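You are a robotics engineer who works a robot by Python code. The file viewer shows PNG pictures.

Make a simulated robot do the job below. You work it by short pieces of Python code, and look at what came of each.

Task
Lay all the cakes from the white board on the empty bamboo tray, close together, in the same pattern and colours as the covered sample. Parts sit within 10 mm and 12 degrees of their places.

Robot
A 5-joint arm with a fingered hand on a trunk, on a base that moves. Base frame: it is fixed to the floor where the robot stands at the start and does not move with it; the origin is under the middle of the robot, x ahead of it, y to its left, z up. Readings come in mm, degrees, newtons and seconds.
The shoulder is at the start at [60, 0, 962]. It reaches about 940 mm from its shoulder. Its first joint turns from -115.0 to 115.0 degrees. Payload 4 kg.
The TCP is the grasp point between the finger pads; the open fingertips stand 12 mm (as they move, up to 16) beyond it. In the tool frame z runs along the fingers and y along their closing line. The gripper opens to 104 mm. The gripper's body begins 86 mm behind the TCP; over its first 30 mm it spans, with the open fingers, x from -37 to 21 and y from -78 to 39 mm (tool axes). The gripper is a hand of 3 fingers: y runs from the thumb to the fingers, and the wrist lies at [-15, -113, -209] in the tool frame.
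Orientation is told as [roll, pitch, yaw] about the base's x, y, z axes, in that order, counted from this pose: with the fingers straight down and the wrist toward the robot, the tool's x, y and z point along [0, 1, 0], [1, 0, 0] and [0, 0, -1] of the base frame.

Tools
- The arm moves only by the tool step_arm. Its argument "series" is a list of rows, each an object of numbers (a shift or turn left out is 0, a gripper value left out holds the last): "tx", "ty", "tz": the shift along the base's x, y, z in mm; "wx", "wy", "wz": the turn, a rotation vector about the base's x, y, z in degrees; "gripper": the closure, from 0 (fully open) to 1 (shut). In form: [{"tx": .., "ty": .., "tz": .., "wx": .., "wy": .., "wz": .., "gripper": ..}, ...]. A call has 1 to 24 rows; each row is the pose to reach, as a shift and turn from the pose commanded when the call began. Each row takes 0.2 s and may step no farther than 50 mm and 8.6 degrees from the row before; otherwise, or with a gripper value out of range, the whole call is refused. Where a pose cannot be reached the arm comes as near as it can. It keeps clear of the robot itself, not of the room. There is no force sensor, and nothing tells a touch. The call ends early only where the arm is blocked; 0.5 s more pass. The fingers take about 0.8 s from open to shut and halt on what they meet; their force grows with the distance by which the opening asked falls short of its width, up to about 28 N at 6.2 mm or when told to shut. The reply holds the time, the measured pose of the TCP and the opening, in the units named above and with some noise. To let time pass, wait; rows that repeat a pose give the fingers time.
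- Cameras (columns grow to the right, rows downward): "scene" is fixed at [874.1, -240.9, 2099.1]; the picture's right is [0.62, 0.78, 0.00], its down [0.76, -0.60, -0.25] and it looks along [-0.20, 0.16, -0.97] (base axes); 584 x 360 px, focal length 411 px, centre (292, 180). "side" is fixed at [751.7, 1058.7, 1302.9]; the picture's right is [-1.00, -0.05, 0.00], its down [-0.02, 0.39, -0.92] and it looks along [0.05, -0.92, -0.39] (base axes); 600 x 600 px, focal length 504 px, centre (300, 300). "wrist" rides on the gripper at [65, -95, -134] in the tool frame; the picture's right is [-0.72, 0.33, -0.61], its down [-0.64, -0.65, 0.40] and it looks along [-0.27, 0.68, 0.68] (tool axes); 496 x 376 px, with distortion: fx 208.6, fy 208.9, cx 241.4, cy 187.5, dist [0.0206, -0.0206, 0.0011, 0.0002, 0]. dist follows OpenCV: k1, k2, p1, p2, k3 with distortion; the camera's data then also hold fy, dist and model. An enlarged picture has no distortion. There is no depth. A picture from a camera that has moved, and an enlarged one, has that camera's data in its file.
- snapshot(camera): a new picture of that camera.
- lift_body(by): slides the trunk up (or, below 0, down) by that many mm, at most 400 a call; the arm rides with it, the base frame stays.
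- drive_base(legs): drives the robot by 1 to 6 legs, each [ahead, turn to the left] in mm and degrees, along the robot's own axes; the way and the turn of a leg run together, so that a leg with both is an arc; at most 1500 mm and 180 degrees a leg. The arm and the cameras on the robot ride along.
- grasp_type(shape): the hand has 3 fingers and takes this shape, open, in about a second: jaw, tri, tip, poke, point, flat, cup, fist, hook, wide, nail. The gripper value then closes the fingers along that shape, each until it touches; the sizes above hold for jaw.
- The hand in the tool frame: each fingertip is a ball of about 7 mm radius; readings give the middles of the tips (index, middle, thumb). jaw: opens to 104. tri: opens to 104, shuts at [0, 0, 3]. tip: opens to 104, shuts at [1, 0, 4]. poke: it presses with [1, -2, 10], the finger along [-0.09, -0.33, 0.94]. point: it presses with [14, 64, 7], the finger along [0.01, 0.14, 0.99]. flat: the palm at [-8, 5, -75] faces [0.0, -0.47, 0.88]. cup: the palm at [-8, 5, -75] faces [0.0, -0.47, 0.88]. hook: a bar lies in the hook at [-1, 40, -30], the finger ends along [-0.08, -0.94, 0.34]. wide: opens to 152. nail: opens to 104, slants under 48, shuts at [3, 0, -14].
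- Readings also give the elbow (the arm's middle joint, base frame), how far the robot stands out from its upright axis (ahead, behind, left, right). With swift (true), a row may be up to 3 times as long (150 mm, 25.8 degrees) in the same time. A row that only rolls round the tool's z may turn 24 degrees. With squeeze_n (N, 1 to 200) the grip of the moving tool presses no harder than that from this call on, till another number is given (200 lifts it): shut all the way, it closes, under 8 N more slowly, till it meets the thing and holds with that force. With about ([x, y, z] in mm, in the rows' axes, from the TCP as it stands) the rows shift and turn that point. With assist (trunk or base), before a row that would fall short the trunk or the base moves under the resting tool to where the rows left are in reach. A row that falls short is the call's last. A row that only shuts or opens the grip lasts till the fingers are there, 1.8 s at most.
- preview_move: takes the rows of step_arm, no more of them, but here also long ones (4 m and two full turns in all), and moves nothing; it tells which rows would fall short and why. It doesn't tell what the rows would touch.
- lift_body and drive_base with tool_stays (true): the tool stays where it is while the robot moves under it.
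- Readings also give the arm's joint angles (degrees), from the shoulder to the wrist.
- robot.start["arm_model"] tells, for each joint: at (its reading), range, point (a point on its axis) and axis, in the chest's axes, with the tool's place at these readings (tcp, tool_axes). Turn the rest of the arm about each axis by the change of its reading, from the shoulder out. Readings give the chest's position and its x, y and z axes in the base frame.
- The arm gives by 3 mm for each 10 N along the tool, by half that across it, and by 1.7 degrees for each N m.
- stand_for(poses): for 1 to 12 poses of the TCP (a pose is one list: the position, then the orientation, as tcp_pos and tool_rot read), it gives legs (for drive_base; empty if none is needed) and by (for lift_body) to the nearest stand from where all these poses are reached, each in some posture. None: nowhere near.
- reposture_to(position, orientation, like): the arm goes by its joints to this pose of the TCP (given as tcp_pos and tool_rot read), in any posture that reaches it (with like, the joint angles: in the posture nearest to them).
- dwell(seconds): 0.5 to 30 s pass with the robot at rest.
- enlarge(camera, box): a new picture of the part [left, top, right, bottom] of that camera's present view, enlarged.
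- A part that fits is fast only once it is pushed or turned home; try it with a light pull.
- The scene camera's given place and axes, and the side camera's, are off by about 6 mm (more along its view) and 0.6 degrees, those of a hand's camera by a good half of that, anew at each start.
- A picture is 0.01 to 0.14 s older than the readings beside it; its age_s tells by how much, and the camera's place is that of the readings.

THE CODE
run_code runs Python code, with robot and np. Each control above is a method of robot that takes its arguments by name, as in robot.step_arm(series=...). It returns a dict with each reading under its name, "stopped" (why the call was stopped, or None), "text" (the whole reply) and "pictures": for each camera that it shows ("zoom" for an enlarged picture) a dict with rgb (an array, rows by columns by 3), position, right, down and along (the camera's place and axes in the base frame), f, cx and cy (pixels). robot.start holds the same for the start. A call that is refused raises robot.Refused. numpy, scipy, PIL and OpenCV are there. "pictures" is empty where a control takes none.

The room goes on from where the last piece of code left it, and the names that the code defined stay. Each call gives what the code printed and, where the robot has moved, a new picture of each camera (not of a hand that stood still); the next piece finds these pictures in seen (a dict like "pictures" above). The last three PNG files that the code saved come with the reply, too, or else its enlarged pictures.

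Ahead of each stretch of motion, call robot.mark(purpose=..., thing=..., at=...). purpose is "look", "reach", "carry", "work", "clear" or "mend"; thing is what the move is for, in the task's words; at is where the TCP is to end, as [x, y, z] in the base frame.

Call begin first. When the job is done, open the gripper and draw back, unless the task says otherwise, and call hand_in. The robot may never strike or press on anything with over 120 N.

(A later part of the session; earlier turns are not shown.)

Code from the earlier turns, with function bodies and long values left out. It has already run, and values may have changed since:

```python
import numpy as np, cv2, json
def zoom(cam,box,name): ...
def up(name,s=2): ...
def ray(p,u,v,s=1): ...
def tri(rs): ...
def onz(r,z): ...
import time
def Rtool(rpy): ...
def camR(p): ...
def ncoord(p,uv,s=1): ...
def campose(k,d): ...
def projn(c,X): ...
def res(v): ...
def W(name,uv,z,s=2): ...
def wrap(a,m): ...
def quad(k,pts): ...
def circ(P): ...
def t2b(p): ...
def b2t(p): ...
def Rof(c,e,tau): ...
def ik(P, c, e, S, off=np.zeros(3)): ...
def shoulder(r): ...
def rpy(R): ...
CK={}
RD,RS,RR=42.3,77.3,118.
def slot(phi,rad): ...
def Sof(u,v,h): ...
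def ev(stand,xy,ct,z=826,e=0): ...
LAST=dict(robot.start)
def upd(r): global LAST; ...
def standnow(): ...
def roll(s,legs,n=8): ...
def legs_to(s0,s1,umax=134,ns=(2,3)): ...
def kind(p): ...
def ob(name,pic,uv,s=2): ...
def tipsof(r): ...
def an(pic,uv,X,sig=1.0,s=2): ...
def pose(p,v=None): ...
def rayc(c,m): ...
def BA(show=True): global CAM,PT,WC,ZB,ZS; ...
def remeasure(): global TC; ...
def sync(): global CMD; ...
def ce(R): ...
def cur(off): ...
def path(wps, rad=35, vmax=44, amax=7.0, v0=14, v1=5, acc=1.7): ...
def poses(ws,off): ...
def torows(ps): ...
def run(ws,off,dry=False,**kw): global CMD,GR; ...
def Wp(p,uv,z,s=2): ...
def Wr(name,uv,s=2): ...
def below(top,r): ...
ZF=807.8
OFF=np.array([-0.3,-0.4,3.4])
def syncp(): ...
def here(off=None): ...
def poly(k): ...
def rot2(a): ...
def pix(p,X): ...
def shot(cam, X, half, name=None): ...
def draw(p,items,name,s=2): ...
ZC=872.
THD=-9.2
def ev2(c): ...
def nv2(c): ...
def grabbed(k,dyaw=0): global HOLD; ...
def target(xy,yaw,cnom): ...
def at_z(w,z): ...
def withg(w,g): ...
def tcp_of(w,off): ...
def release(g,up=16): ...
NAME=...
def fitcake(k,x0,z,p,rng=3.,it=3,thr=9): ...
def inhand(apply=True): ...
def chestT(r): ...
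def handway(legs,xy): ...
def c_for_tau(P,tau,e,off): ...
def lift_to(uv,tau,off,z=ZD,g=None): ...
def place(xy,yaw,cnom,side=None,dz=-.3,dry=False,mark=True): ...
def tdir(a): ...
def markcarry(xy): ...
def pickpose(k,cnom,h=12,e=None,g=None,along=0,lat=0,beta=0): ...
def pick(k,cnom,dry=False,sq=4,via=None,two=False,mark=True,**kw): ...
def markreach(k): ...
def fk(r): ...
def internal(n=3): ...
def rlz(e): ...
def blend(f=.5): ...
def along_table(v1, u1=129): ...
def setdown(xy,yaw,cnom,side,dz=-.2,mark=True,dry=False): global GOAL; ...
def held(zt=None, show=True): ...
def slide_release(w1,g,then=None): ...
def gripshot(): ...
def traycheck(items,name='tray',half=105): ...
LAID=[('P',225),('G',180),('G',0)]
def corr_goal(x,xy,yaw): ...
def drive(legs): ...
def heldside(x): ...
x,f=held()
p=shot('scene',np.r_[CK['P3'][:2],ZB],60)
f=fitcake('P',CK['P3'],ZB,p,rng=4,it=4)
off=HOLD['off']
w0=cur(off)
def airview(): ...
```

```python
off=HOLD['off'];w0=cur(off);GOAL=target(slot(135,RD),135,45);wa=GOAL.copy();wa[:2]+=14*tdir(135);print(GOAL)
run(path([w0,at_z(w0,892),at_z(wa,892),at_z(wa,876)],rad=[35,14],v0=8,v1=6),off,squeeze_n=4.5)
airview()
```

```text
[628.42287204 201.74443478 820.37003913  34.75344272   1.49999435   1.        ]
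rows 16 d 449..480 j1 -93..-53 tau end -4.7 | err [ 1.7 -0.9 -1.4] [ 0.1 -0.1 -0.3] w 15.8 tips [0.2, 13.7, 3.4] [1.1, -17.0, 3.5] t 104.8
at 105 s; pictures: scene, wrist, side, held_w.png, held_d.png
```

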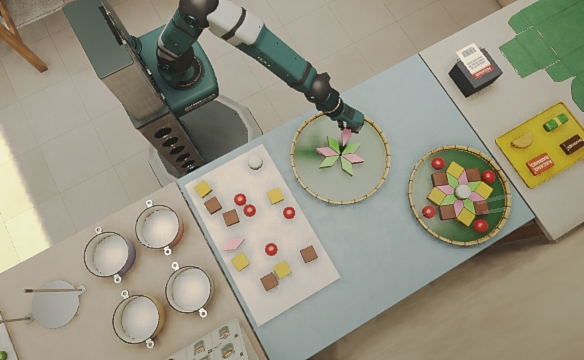

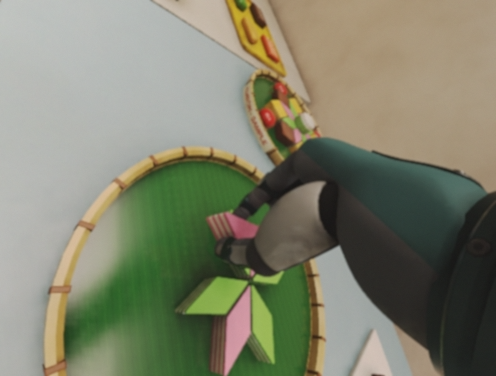

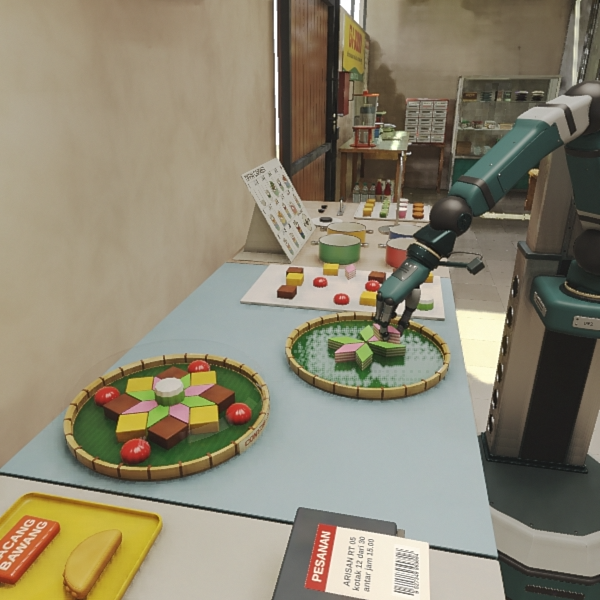

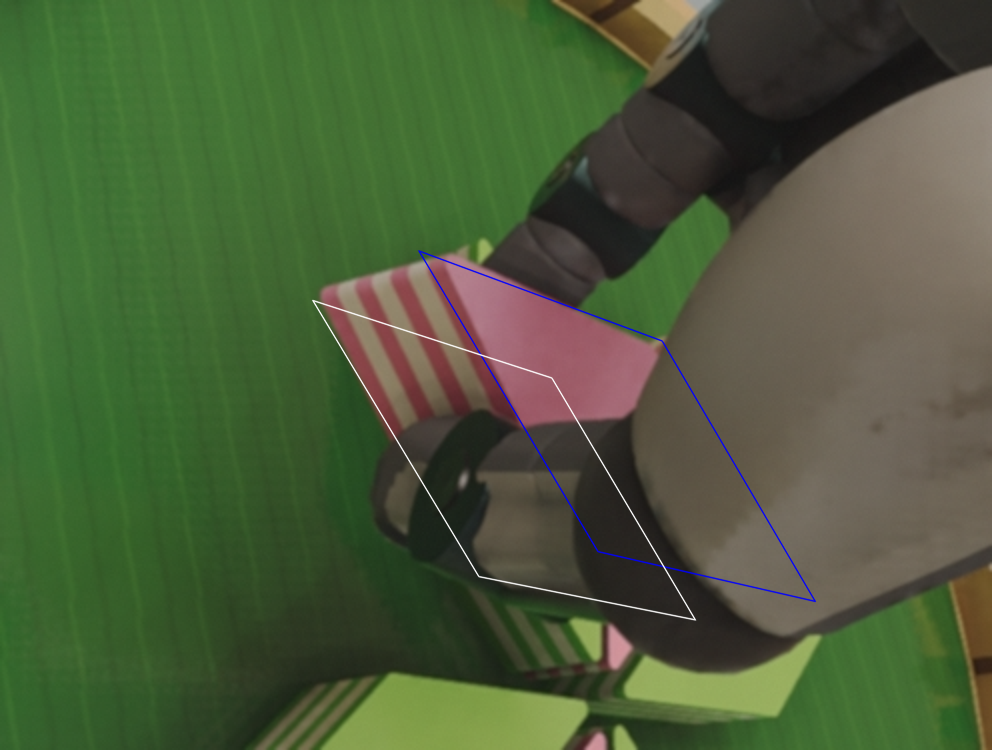

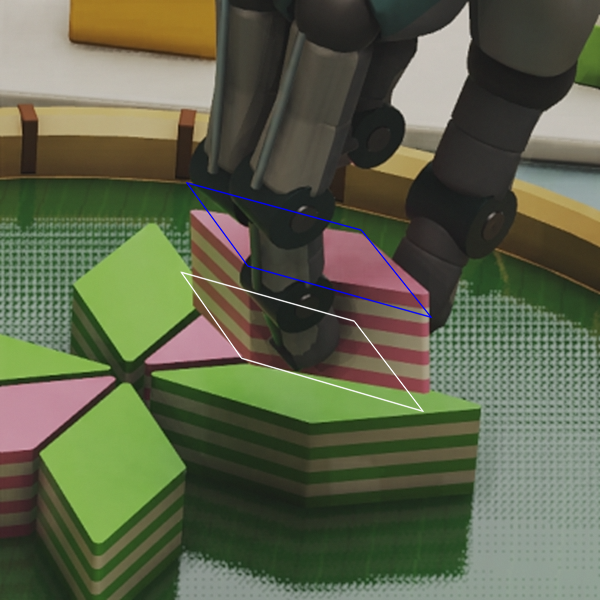

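```python
wa=GOAL.copy();wa[:2]+=11*tdir(135);wa[2]-=.3
run(path([cur(off),wa],v0=14,v1=1.5),off)
x,f=held();heldside(x)
```

```text
rows 7 d 466..474 j1 -53..-53 tau end -5.0 | err [-1.   0.4 -0. ] [ 0.1 -0.  -0.2] w 15.8 tips [0.2, 13.7, 3.4] [1.1, -17.0, 3.5] t 106.6
scene minus readings: along 1.5 lat -0.6 turn 0.0 ([7, 16, 16, 5], 0.07)
at 107 s; pictures: scene, wrist, side, held_s.png, held_w.png, held_d.png
```

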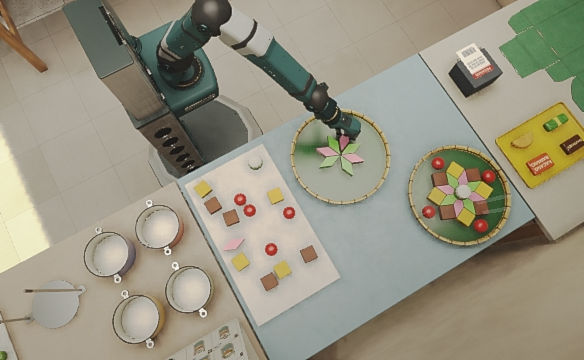

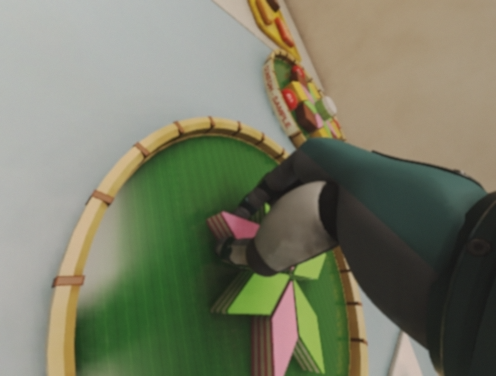

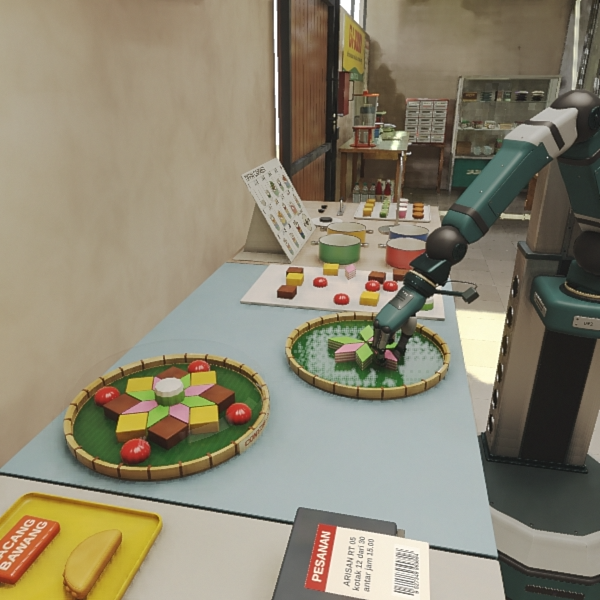

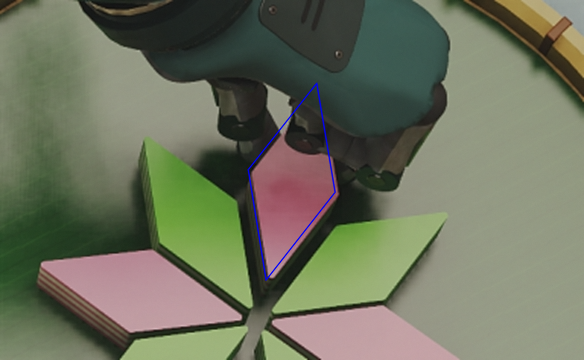

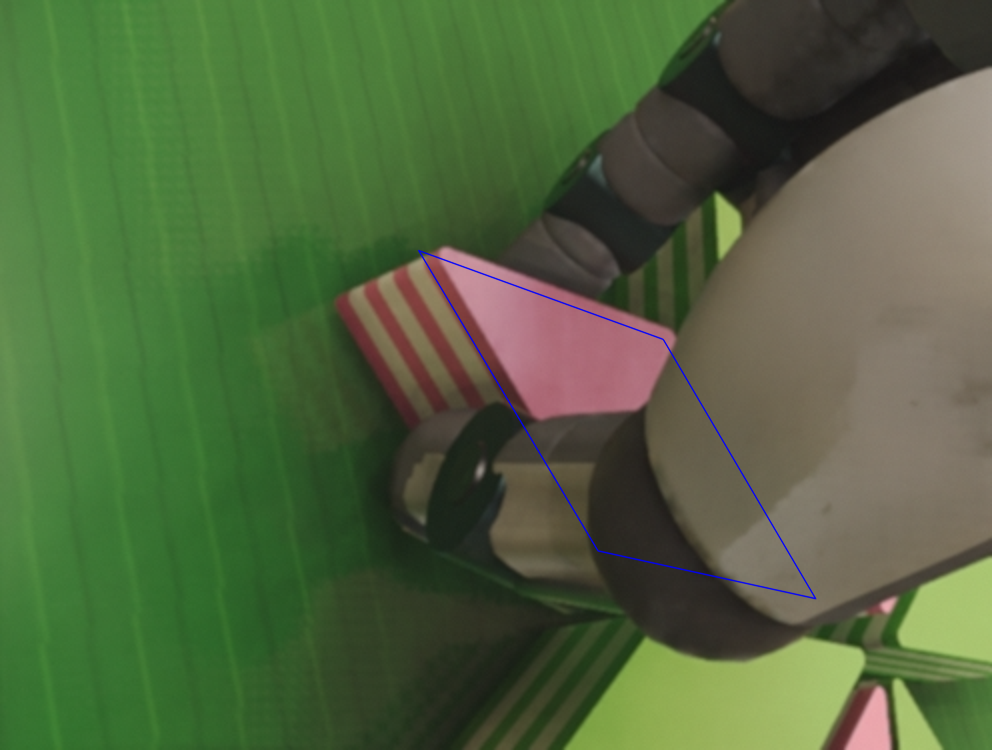

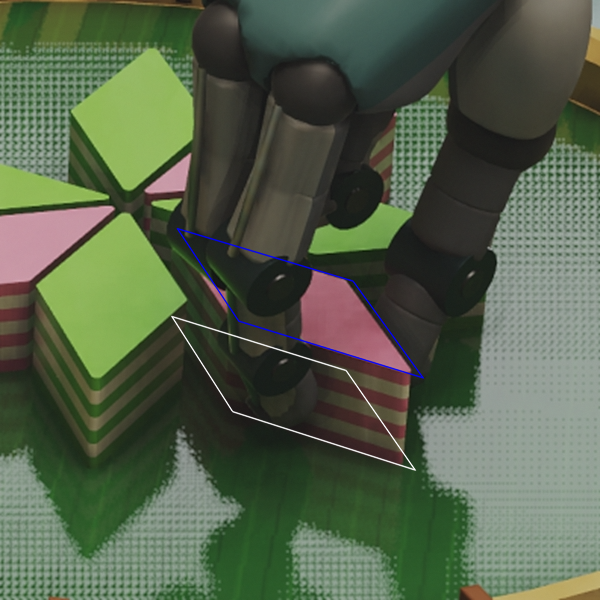

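```python
slide_release(corr_goal(f[0],slot(135,RD),135),.785);LAID.append(('P',135));blend()
pick('P4',-.6,beta=-22.5,lat=-15,h=14,e=1.5,g=.71,sq=4.5,along=.5)
traycheck(LAID)
h=here(HOLD['off']);p=shot('scene',np.r_[CK['P4'][:2],ZB],60);f=fitcake('P',CK['P4'],ZB,p,rng=4,it=4);print(f,CK['P4']);draw(p,[('P',CK['P4'],ZB,(0,0,255))],'tmp',1)
```

```text
rows 5 d 466..466 j1 -54..-53 tau end -5.9 | err [ 0.6  0.3 -0.2] [-0.  -0.  -0.3] w 24.5 tips [-0.1, 18.7, 3.2] [0.0, -20.1, 2.8] t 108.9
rows 22 d 430..491 j1 -104..-54 tau end -10.4 | err [-0.3  1.   0.3] [-0.1 -0.2  0.1] w 19.1 tips [0.1, 14.9, 4.8] [-0.1, -17.6, 2.5] t 114.5
{'k': 'P4', 'off': array([ 0. , -0.9,  3.6]), 'lat': np.float64(13.8), 'along': np.float64(0.5), 'dyaw': np.float64(89.9), 'h': np.float64(14.0), 'e': np.float64(1.6), 'dist': np.float64(32.6), 'tau': np.float64(-10.4)}
P 225 radial 0.2 tangential 0.5 turn -0.5 [16, 16, 16, 16]
G 180 radial -0.2 tangential 0.1 turn -1.8 [16, 16, 15, 16]
G 0 radial -1.1 tangential -0.2 turn 0.4 [16, 16, 16, 16]
P 45 radial -0.5 tangential 0.9 turn 0.5 [16, 16, 16, 16]
G 270 radial -0.7 tangential 1.0 turn 0.5 [16, 16, 16, 16]
G 90 radial 0.6 tangential 0.1 turn 0.3 [16, 14, 16, 16]
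P 135 radial -1.3 tangential 0.7 turn -3.7 [16, 16, 16, 16]
(array([ 675.16823667, -287.75836236,   79.96876781]), [7, 0, 0, 8], -0.1) [ 675.37835279 -288.31927264   80.05062031]
at 115 s; pictures: scene, wrist, side, grip.png, tray.png, tmp.png
```

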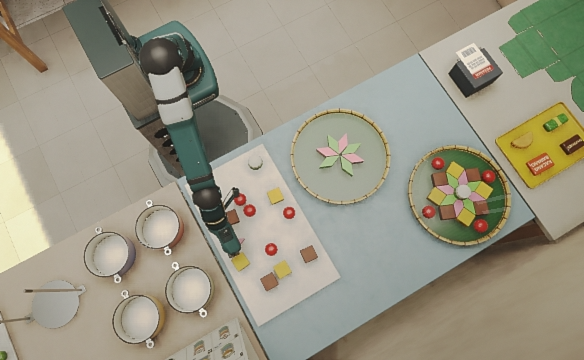

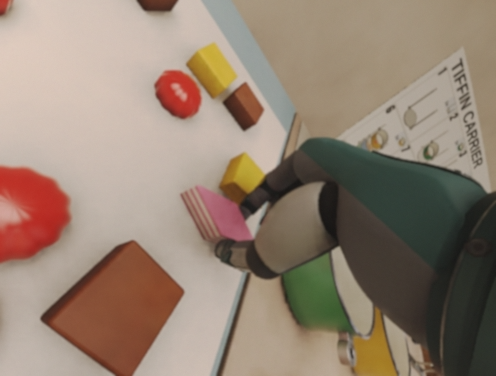

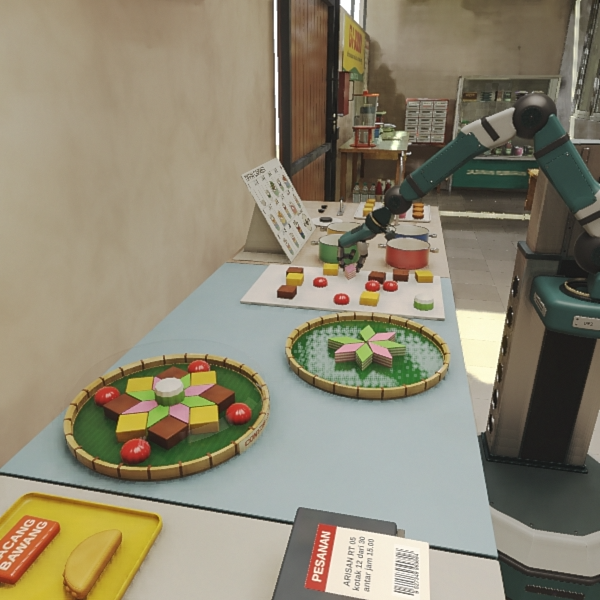

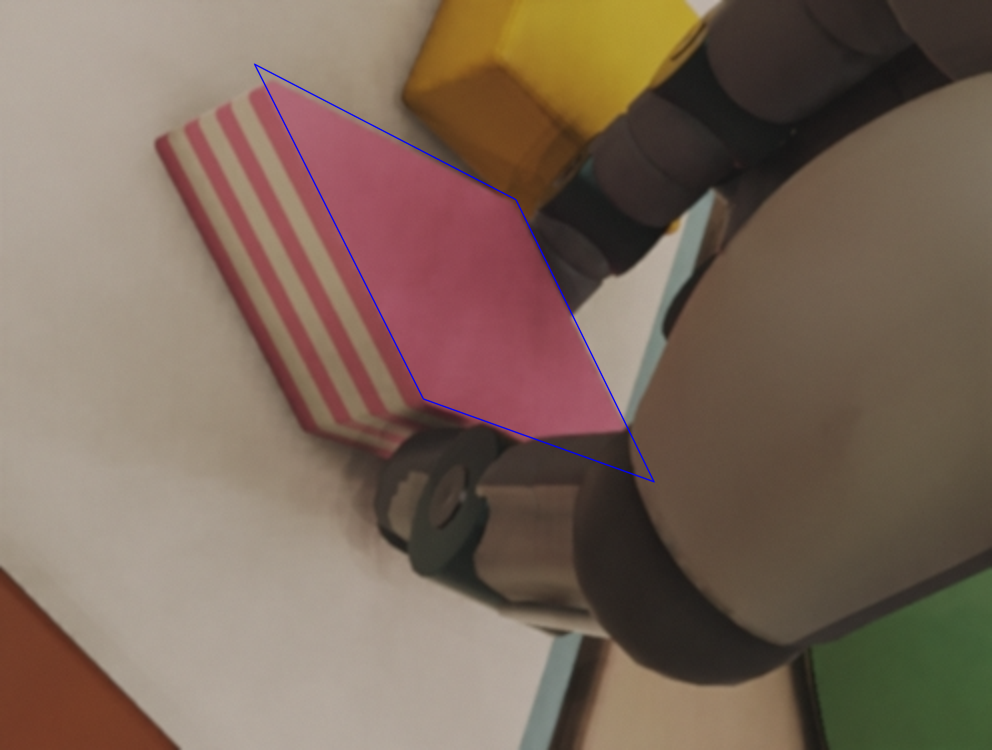

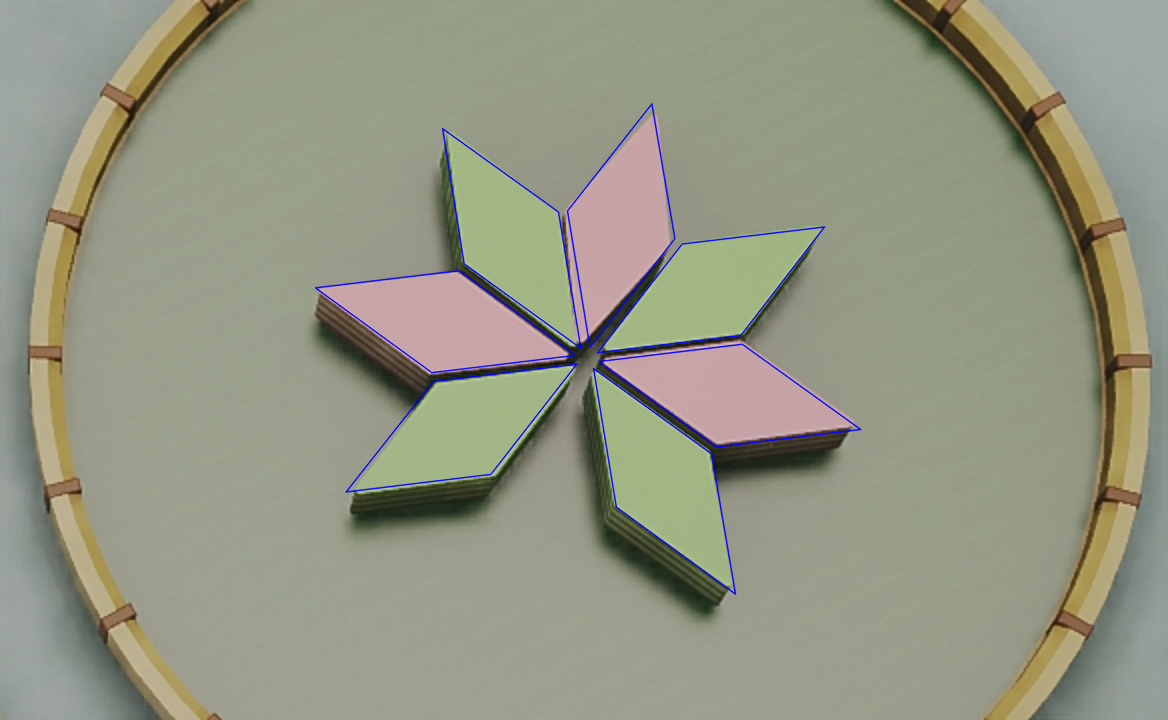

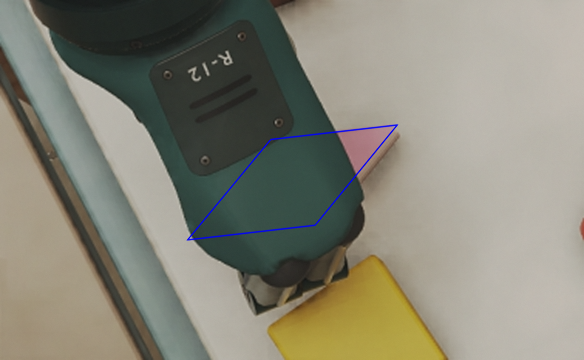

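```python
HOLD['lat']=14.3
ZC_=ZC;ZC=882.
setdown(slot(315,RD),135,45,11*tdir(315),dz=-.5);ZC=ZC_
x,f=held();heldside(x)
```

```text
rows 19 d 466..494 j1 -104..-65 tau end -15.9 | err [-0.5  1.5 -0. ] [ 0.1  0.1 -0. ] w 18.7 tips [1.8, 15.4, 4.0] [-0.4, -17.1, 2.9] t 118.6
tilt change -5.4 err rlz [-0.1  1.6 -0. ]
scene minus readings: along 0.9 lat 0.1 turn 1.1 ([3, 16, 12, 0], 0.0)
at 119 s; pictures: scene, wrist, side, held_s.png, held_w.png, held_d.png
```

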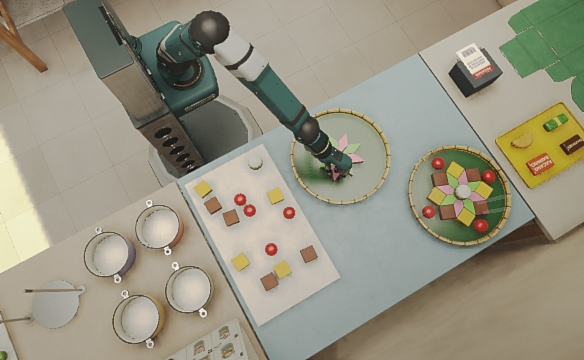

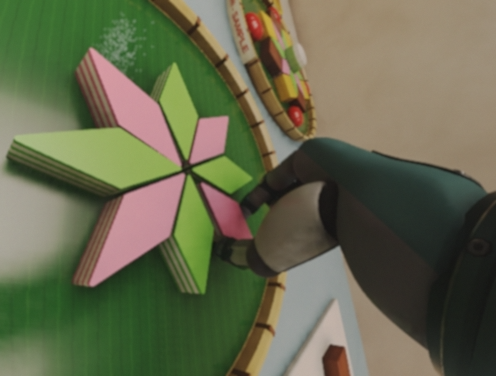

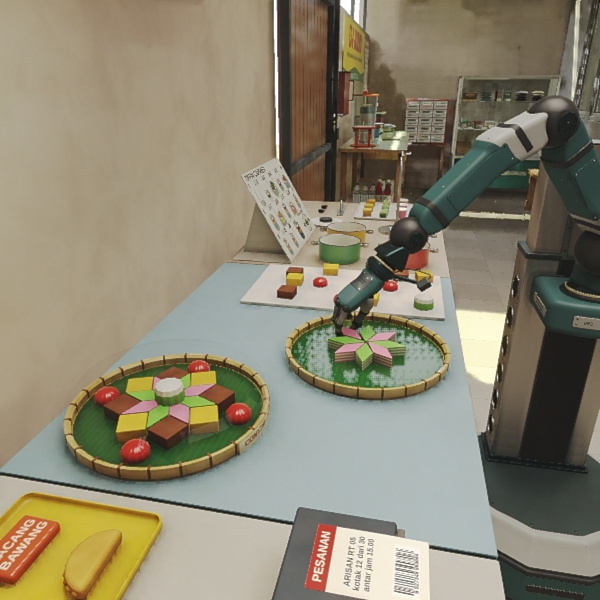

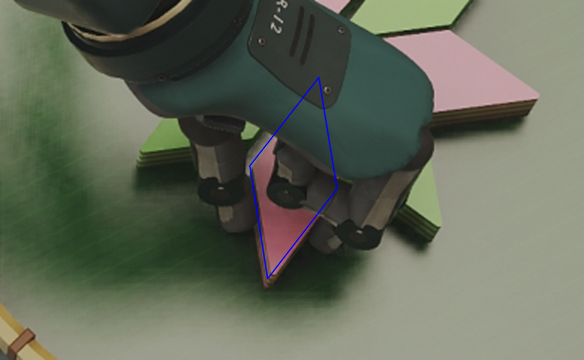

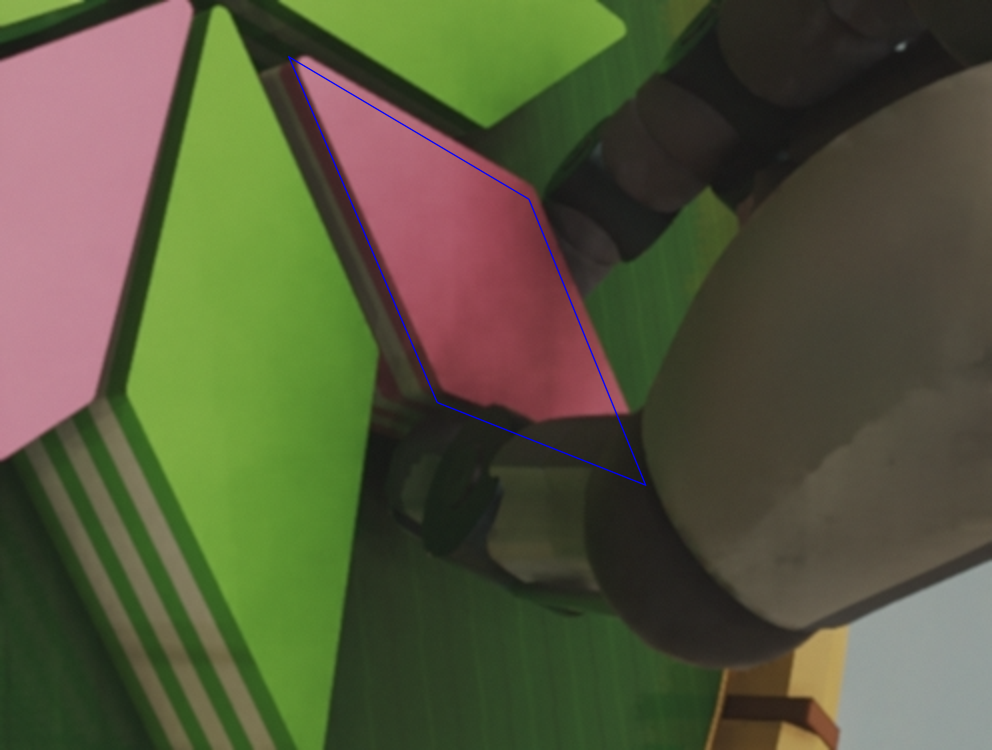

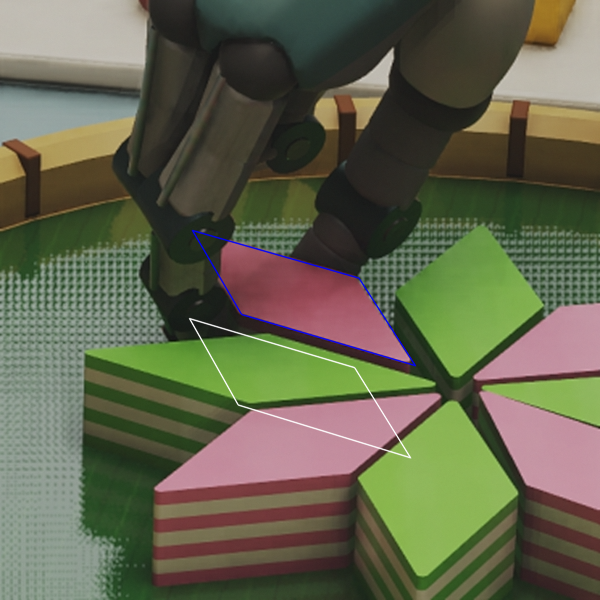

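```python
slide_release(corr_goal(f[0],slot(315,RD+.7),135),.79);LAID.append(('P',315));blend()
s=standnow()
for k in('Y1','Y2','Y3','Y4'):print(k,ev(s,CK[k][:2],CK[k][2]-THD))
for ph in(337.5,67.5,157.5,247.5):print(ph,ev(s,slot(ph,RS),22.5))
pick('Y2',-6,h=12.5,e=2,g=.51,sq=4)
traycheck(LAID)
```

```text
rows 5 d 484..486 j1 -65..-64 tau end -14.5 | err [ 0.5 -0.1 -1.3] [-0.2  0.1  0.3] w 20.3 tips [-0.1, 17.8, 3.9] [-0.1, -17.9, 3.1] t 119.9
Y1 {'tau': -24.9, 'j1': np.float64(-107.9), 'd': 273}
Y2 {'tau': 7.8, 'j1': np.float64(-86.4), 'd': 404}
Y3 {'tau': -13.8, 'j1': np.float64(-102.3), 'd': 540}
Y4 {'tau': -3.4, 'j1': np.float64(-94.2), 'd': 616}
337.5 {'tau': 1.6, 'j1': np.float64(-66.1), 'd': 528}
67.5 {'tau': 8.6, 'j1': np.float64(-57.0), 'd': 537}
157.5 {'tau': 10.3, 'j1': np.float64(-54.9), 'd': 430}
247.5 {'tau': 1.9, 'j1': np.float64(-65.7), 'd': 420}
rows 19 d 396..488 j1 -86..-64 tau end 8.2 | err [-1.1  1.1 -0.6] [ 0.2  0.1 -0.2] w 39.3 tips [0.3, 26.4, 4.2] [0.3, -27.9, 3.0] t 124.7
{'k': 'Y2', 'off': array([ 0.3, -0.2,  3.6]), 'lat': np.float64(-1.4), 'along': np.float64(1.2), 'dyaw': np.float64(0.2), 'h': np.float64(11.8), 'e': np.float64(2.0), 'dist': np.float64(54.3), 'tau': np.float64(8.3)}
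P 225 radial 0.2 tangential 0.5 turn -0.5 [16, 16, 16, 16]
G 180 radial -0.2 tangential 0.1 turn -1.8 [16, 16, 16, 16]
G 0 radial -1.1 tangential -0.2 turn 0.4 [16, 16, 16, 16]
P 45 radial -0.5 tangential 0.9 turn 0.5 [16, 16, 16, 16]
G 270 radial -0.6 tangential 0.9 turn 0.7 [16, 16, 16, 16]
G 90 radial 0.6 tangential 0.1 turn 0.4 [16, 14, 16, 16]
P 135 radial -1.3 tangential 0.7 turn -3.7 [16, 16, 16, 16]
P 315 radial 0.7 tangential -1.1 turn -0.9 [16, 16, 16, 16]
at 125 s; pictures: scene, wrist, side, grip.png, tray.png
```

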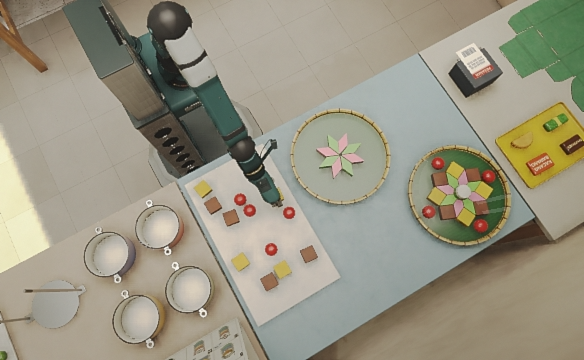

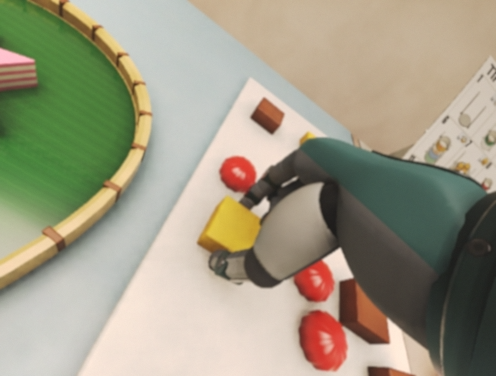

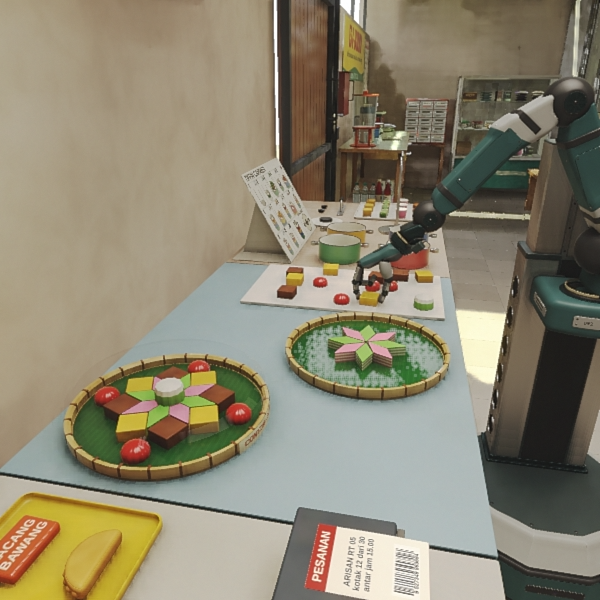

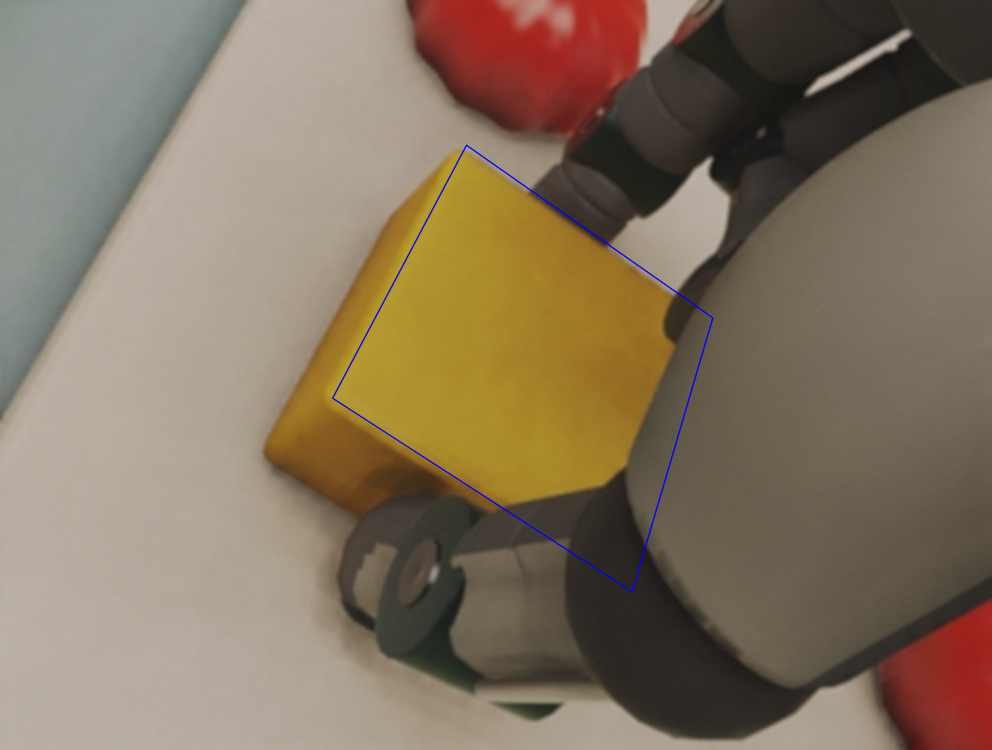

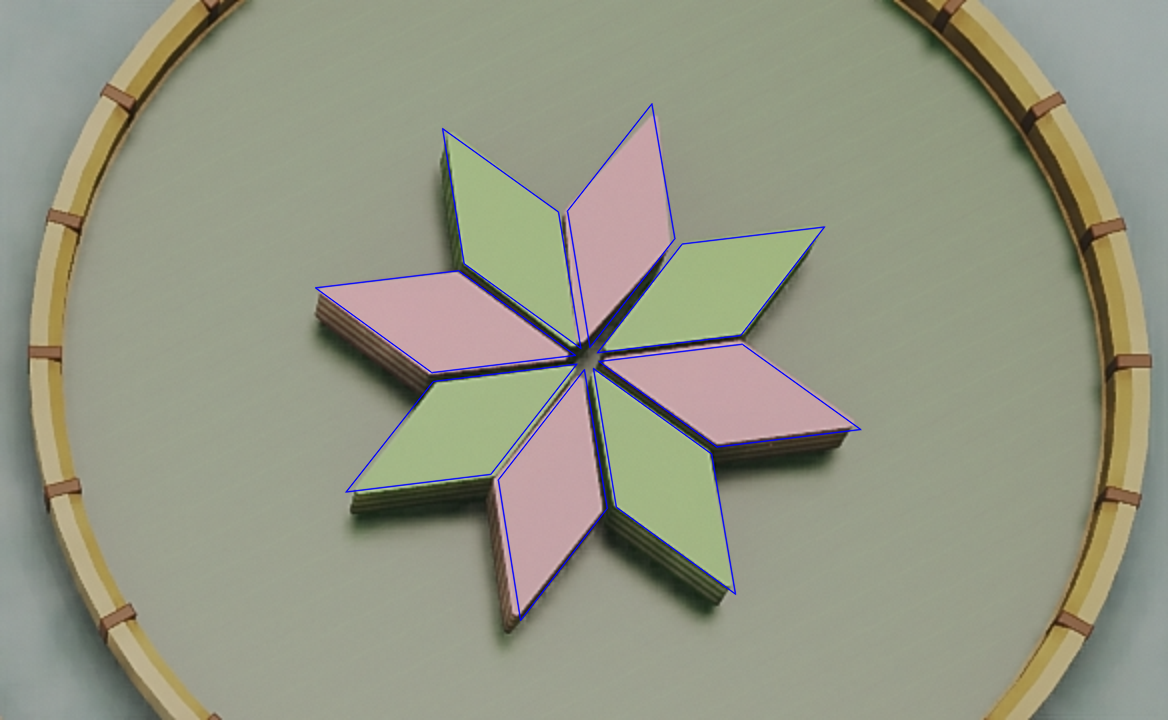

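```python
def sqdirs(phi,cn):
    sa=np.sign(np.cos(np.radians(phi-cn)));sl=np.sign(np.sin(np.radians(phi-cn)))
    return sa,sa*tdir(cn),sl*tdir(cn+90)
def sq_down(phi,cn,L=3.5,maxtilt=12,mark=True):
    global SQ
    sa,da,dl=sqdirs(phi,cn);D=23.5 if sa>0 else 21.
    SQ=dict(phi=phi,cn=cn,sa=sa,da=da,dl=dl,pre=slot(phi,RS)+D*da)
    off=HOLD['off'];w0=cur(off);w1=target(SQ['pre']+L*dl,cn,cn);w1[2]-=.4
    tau=ik(w1[:3],w1[3],w1[4],shoulder(LAST),off)[2]['tau'];dt=tau-HOLD['tau'];print('tilt change',round(dt,1))
    wp=[w0];rad=[]
    if w0[2]<ZC-15:wp.append(at_z(w0,ZC+6));rad.append(28)
    if abs(dt)<=maxtilt+2:
        ws=path(wp+[at_z(w1,ZC),w1],rad=rad+[26],v0=9,v1=1.5)
    else:
        # come down nearly level, then turn the cake on the tray
        wa=w1.copy();wa[:2]+=6*dl+2*da;wa[3]=c_for_tau(wa[:3],HOLD['tau']+np.sign(dt)*(maxtilt-2),wa[4],off);wa[2]+=1
        ws=path(wp+[at_z(wa,ZC),wa],rad=rad+[26],v0=9,v1=3)
        n=int(np.ceil(abs(w1[3]-wa[3])/5.))+1;t=np.linspace(0,1,n+1)[1:];t=t+.5*t*(1-t)
        tw=np.array([wa+(w1-wa)*np.array([u*u,u*u,min(1,2*u),u,u,u]) for u in t]);ws=np.vstack([ws,tw]);print('turn on the tray',round(w1[3]-wa[3],1))
    if mark:markcarry(slot(phi,RS))
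    run(ws,off)
sq_down(157.5,22.5)
x,f=held();heldside(x)
```

```text
tilt change 3.3
rows 16 d 391..409 j1 -86..-54 tau end 11.6 | err [-0.1  0.7 -0.8] [ 0.2 -0.1 -0.1] w 40.4 tips [0.3, 26.4, 4.2] [0.4, -27.4, 1.8] t 128.2
at 128 s; pictures: scene, wrist, side, held_s.png, held_w.png, held_d.png
```

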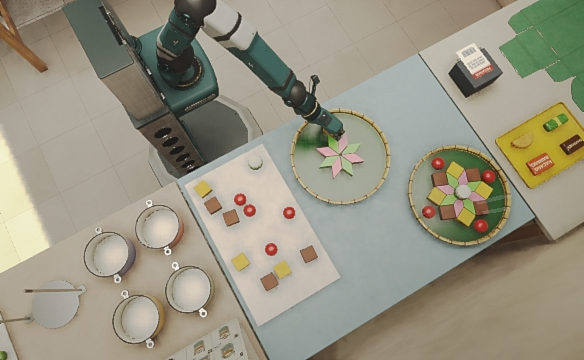

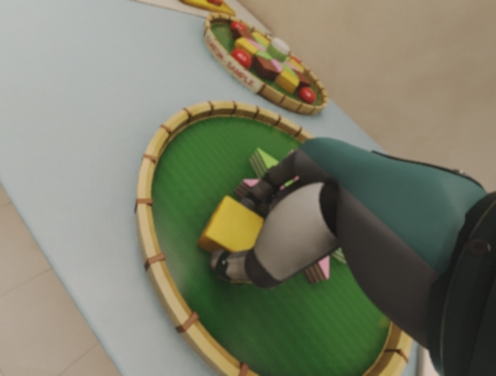

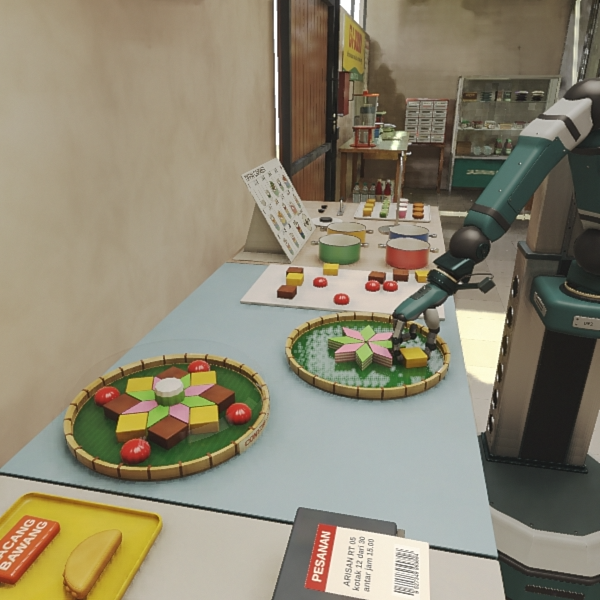

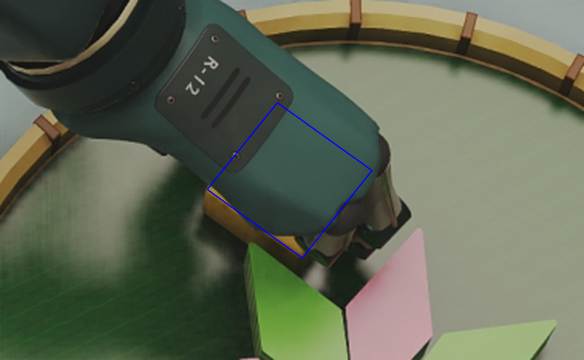

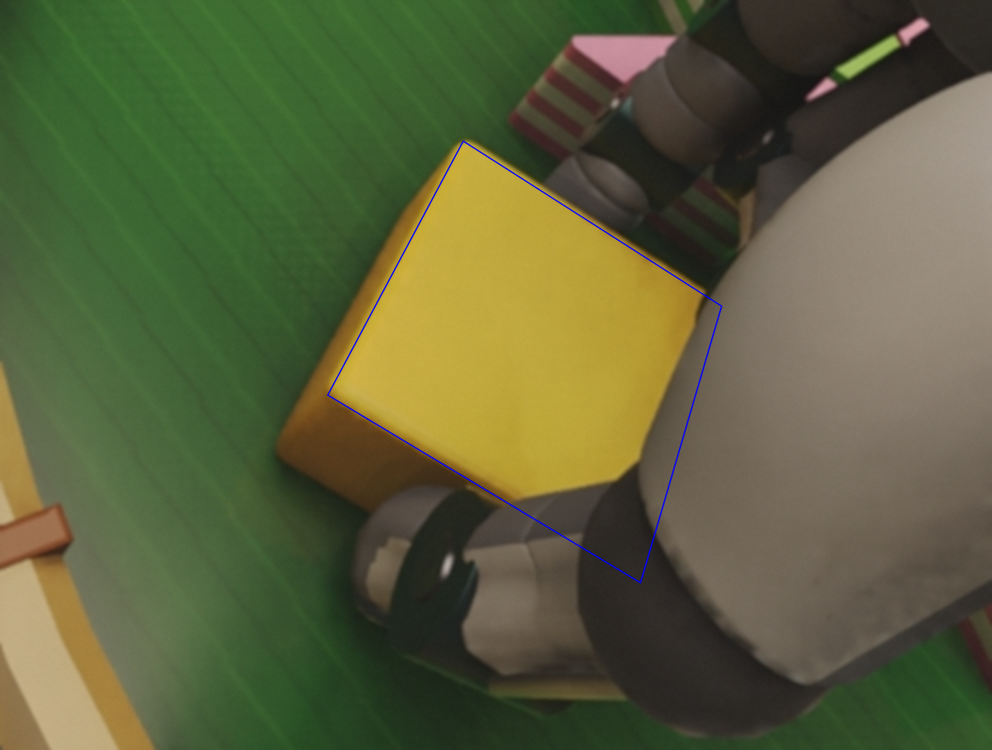

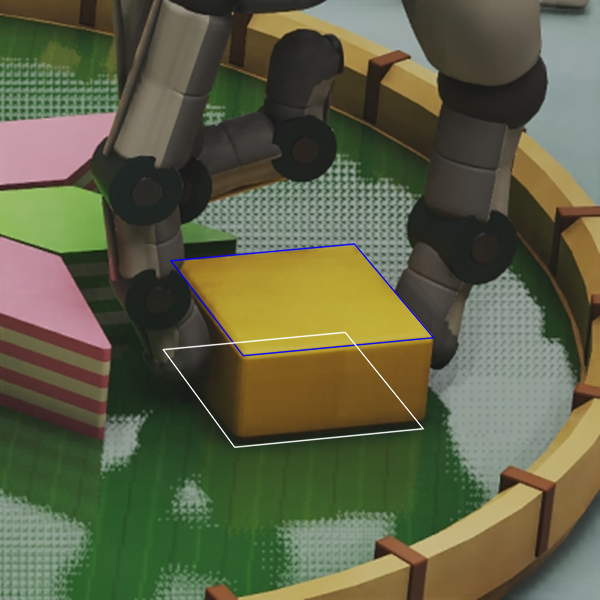

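```python
GS=.565;TIPI=np.array([0.,30.,4.2]);TIPT=np.array([0.,-31.,2.6])
def sq_ready(x):
    off=HOLD['off'];w1=corr_goal(x,SQ['pre'],SQ['cn'])
    robot.mark(purpose='carry',thing=NAME[HOLD['k'][0]],at=tcp_of(w1,off))
    ws=np.vstack([path([cur(off),w1],v0=3,v1=1.5),withg(w1,GS)]);run(ws,off)
def sq_pitchrows():
    ft=np.array(LAST['fingertips']);sa=SQ['sa'];o=ft[0] if sa>0 else ft[2];SQ['o']=o
    w0=cur(o);err=here(o)[:3]-w0[:3];SQ['err']=err
    w1=w0.copy();w1[4]=-17 if sa>0 else 20;w1[2]=ZF+13.8-err[2]
    w1[:2]+=SQ['dl']*((SQ['pre']-err[:2]-w1[:2])@SQ['dl'])
    tau=ik(w1[:3],w1[3],w1[4],shoulder(LAST),o)[2]['tau']
    return [w0+(w1-w0)*t for t in(.25,.55,.82,1)]
sq_ready(x)
robot.mark(purpose='work',thing=NAME['Y'],at=tcp_of(np.r_[slot(157.5,RS),ZF+22,22.5+THD,20,GS],OFF))
ws=sq_pitchrows();print(np.round(ws,1),SQ['err'])
run(ws,SQ['o']);print(tipsof(LAST).round(1))
xx=np.r_[SQ['pre'],22.5+THD];heldside(xx)
draw(shot('wrist',np.r_[xx[:2],ZS],55),[('Y',xx,ZS,(0,0,255))],'held_w',2)
```

```text
rows 4 d 402..402 j1 -54..-54 tau end 11.2 | err [ 0.  -0.1  0.2] [ 0.  -0.   0.1] w 43.5 tips [-0.8, 29.0, 4.2] [0.2, -29.6, 2.6] t 129.8
[[547.6 183.3 820.4  13.2   6.5   0.6]
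 [547.6 183.2 820.8  13.2  11.9   0.6]
 [547.7 183.1 821.2  13.2  16.8   0.6]
 [547.7 183.1 821.4  13.2  20.    0.6]] [ 0.0338892  -0.10519345  0.21981984]
rows 4 d 339..385 j1 -54..-54 tau end 14.9 | err [ 0.6  0.6 -1.2] [ 0.  -0.1 -0.1] w 44.6 tips [-0.8, 29.0, 4.2] [0.2, -29.6, 2.6] t 131.0
[[602.6 195.8 838.6]
 [561.  164.1 872.6]
 [548.3 183.7 820.1]]
at 131 s; pictures: scene, wrist, side, held_d.png, held_w.png
```

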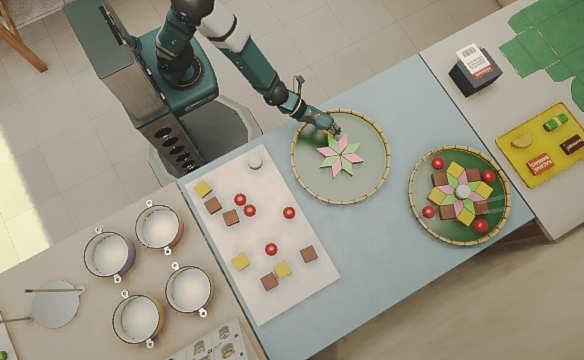

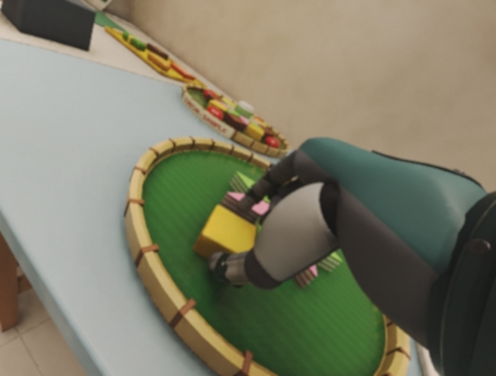

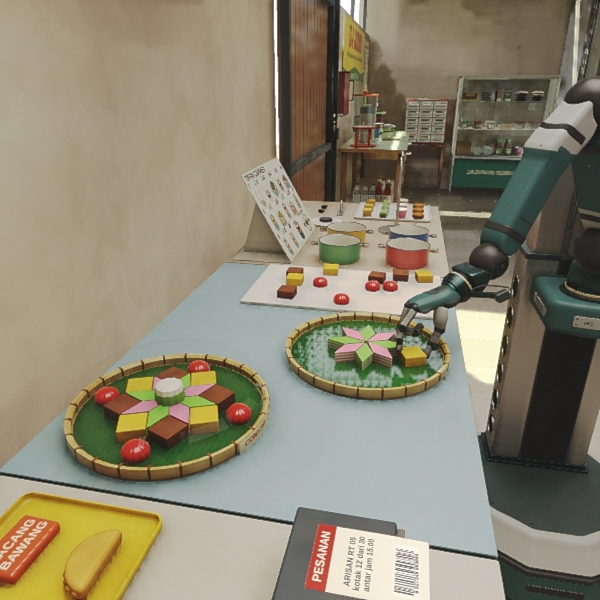

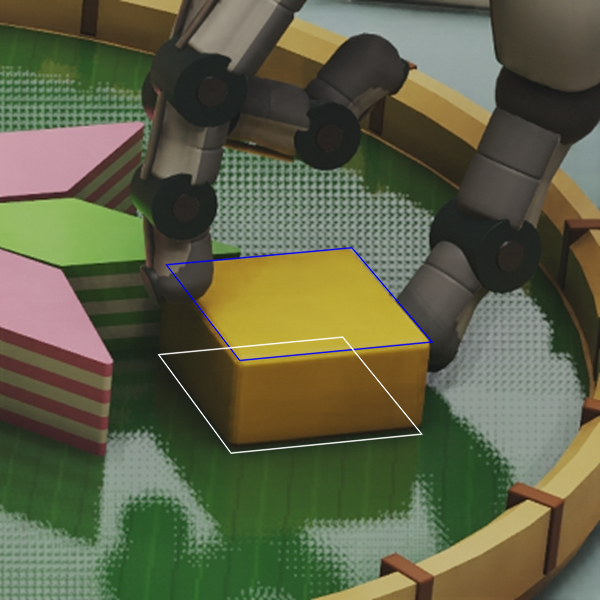

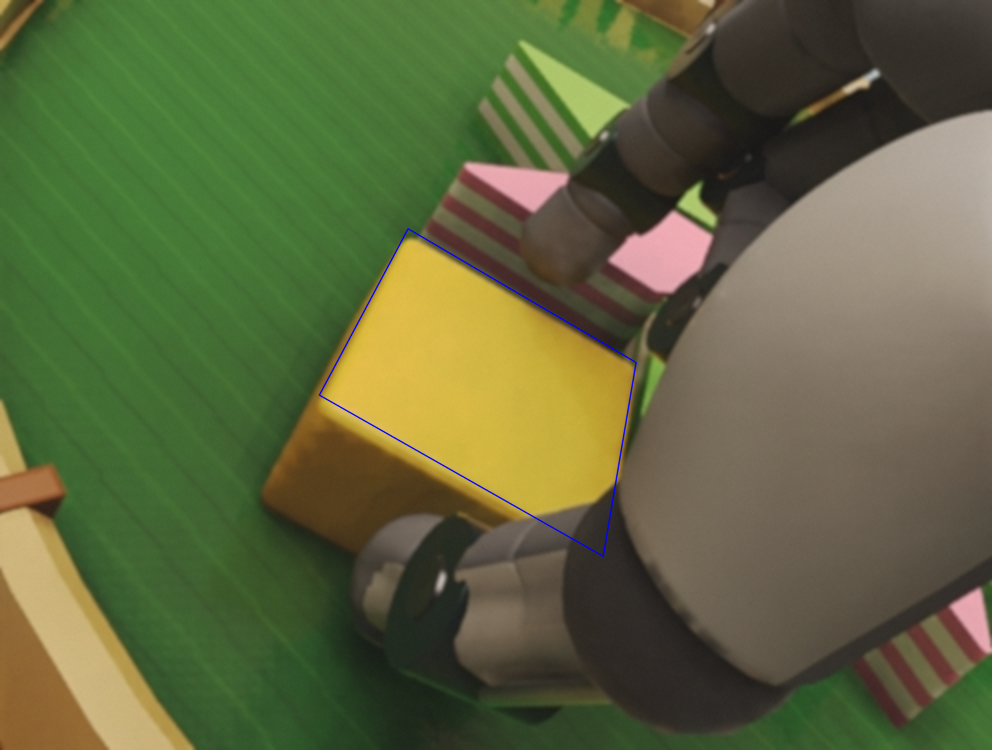

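```python
RF={1:7.0,-1:7.3}
def sq_pushrows(w0):
    w1=np.array(w0,float);w1[:2]=slot(SQ['phi'],RS)+(21+RF[int(SQ['sa'])])*SQ['da']-SQ['err'][:2]
    ws=path([w0,w1],vmax=6,v0=3,v1=1.2)
    wb=w1.copy();wb[:2]+=4*SQ['da'];wb[2]+=3
    return np.vstack([ws,w1,wb])
w0=cur(SQ['o']);w0[2]+=1.8
run(sq_pushrows(w0),SQ['o']);LAID.append(('Y',157.5));blend()
def pick(k,cnom,dry=False,sq=4,mark=True,**kw):
    w1=pickpose(k,cnom,**kw);w0=cur(OFF)
    wp=[w0];rad=[]
    if w0[2]<ZC-15:wp.append(at_z(w0,ZC+4));rad.append(22)
    wp+=[at_z(w1,ZC),w1];rad.append(24)
    ws=path(wp,rad=rad,v0=10,v1=2);ws=np.vstack([ws,ws[-1],withg(ws[-1],1)])
    if dry:return run(ws,OFF,dry=True)
    if mark:robot.mark(purpose='reach',thing=NAME[k[0]],at=tcp_of(w1,OFF))
    run(ws,OFF,squeeze_n=sq);blend();grabbed(k);gripshot()
pick('Y4',1,h=12.8,e=2,g=.51,along=1.0)
traycheck(LAID,half=115)
```

```text
rows 9 d 342..361 j1 -55..-54 tau end 14.4 | err [-0.7  1.6 -1. ] [ 0.3 -0.  -0.2] w 44.6 tips [-0.8, 29.0, 4.2] [0.2, -29.6, 2.6] t 133.2
rows 21 d 358..613 j1 -94..-55 tau end -3.5 | err [-0.6  1.   1.1] [ 0.1  0.1 -0. ] w 39.3 tips [-0.4, 25.2, 4.9] [0.1, -28.7, 3.2] t 138.0
{'k': 'Y4', 'off': array([-0.2, -1.2,  4.1]), 'lat': np.float64(-1.0), 'along': np.float64(0.6), 'dyaw': np.float64(0.0), 'h': np.float64(13.2), 'e': np.float64(2.0), 'dist': np.float64(53.9), 'tau': np.float64(-3.4)}
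P 225 radial 0.2 tangential 0.5 turn -0.5 [16, 16, 16, 16]
G 180 radial -0.1 tangential 0.0 turn -1.9 [16, 16, 15, 16]
G 0 radial -1.0 tangential -0.2 turn 0.4 [16, 16, 16, 16]
P 45 radial -0.5 tangential 0.9 turn 0.5 [16, 16, 16, 16]
G 270 radial -0.5 tangential 0.9 turn 0.7 [16, 16, 16, 16]
G 90 radial 0.6 tangential 0.1 turn 0.3 [16, 14, 16, 16]
P 135 radial -1.2 tangential 0.8 turn -3.6 [16, 16, 16, 16]
P 315 radial 0.7 tangential -1.1 turn -1.0 [16, 16, 16, 16]
Y 157.5 radial -0.6 tangential -0.3 turn 1.1 [16, 16, 16, 16]
at 138 s; pictures: scene, wrist, side, grip.png, tray.png
```

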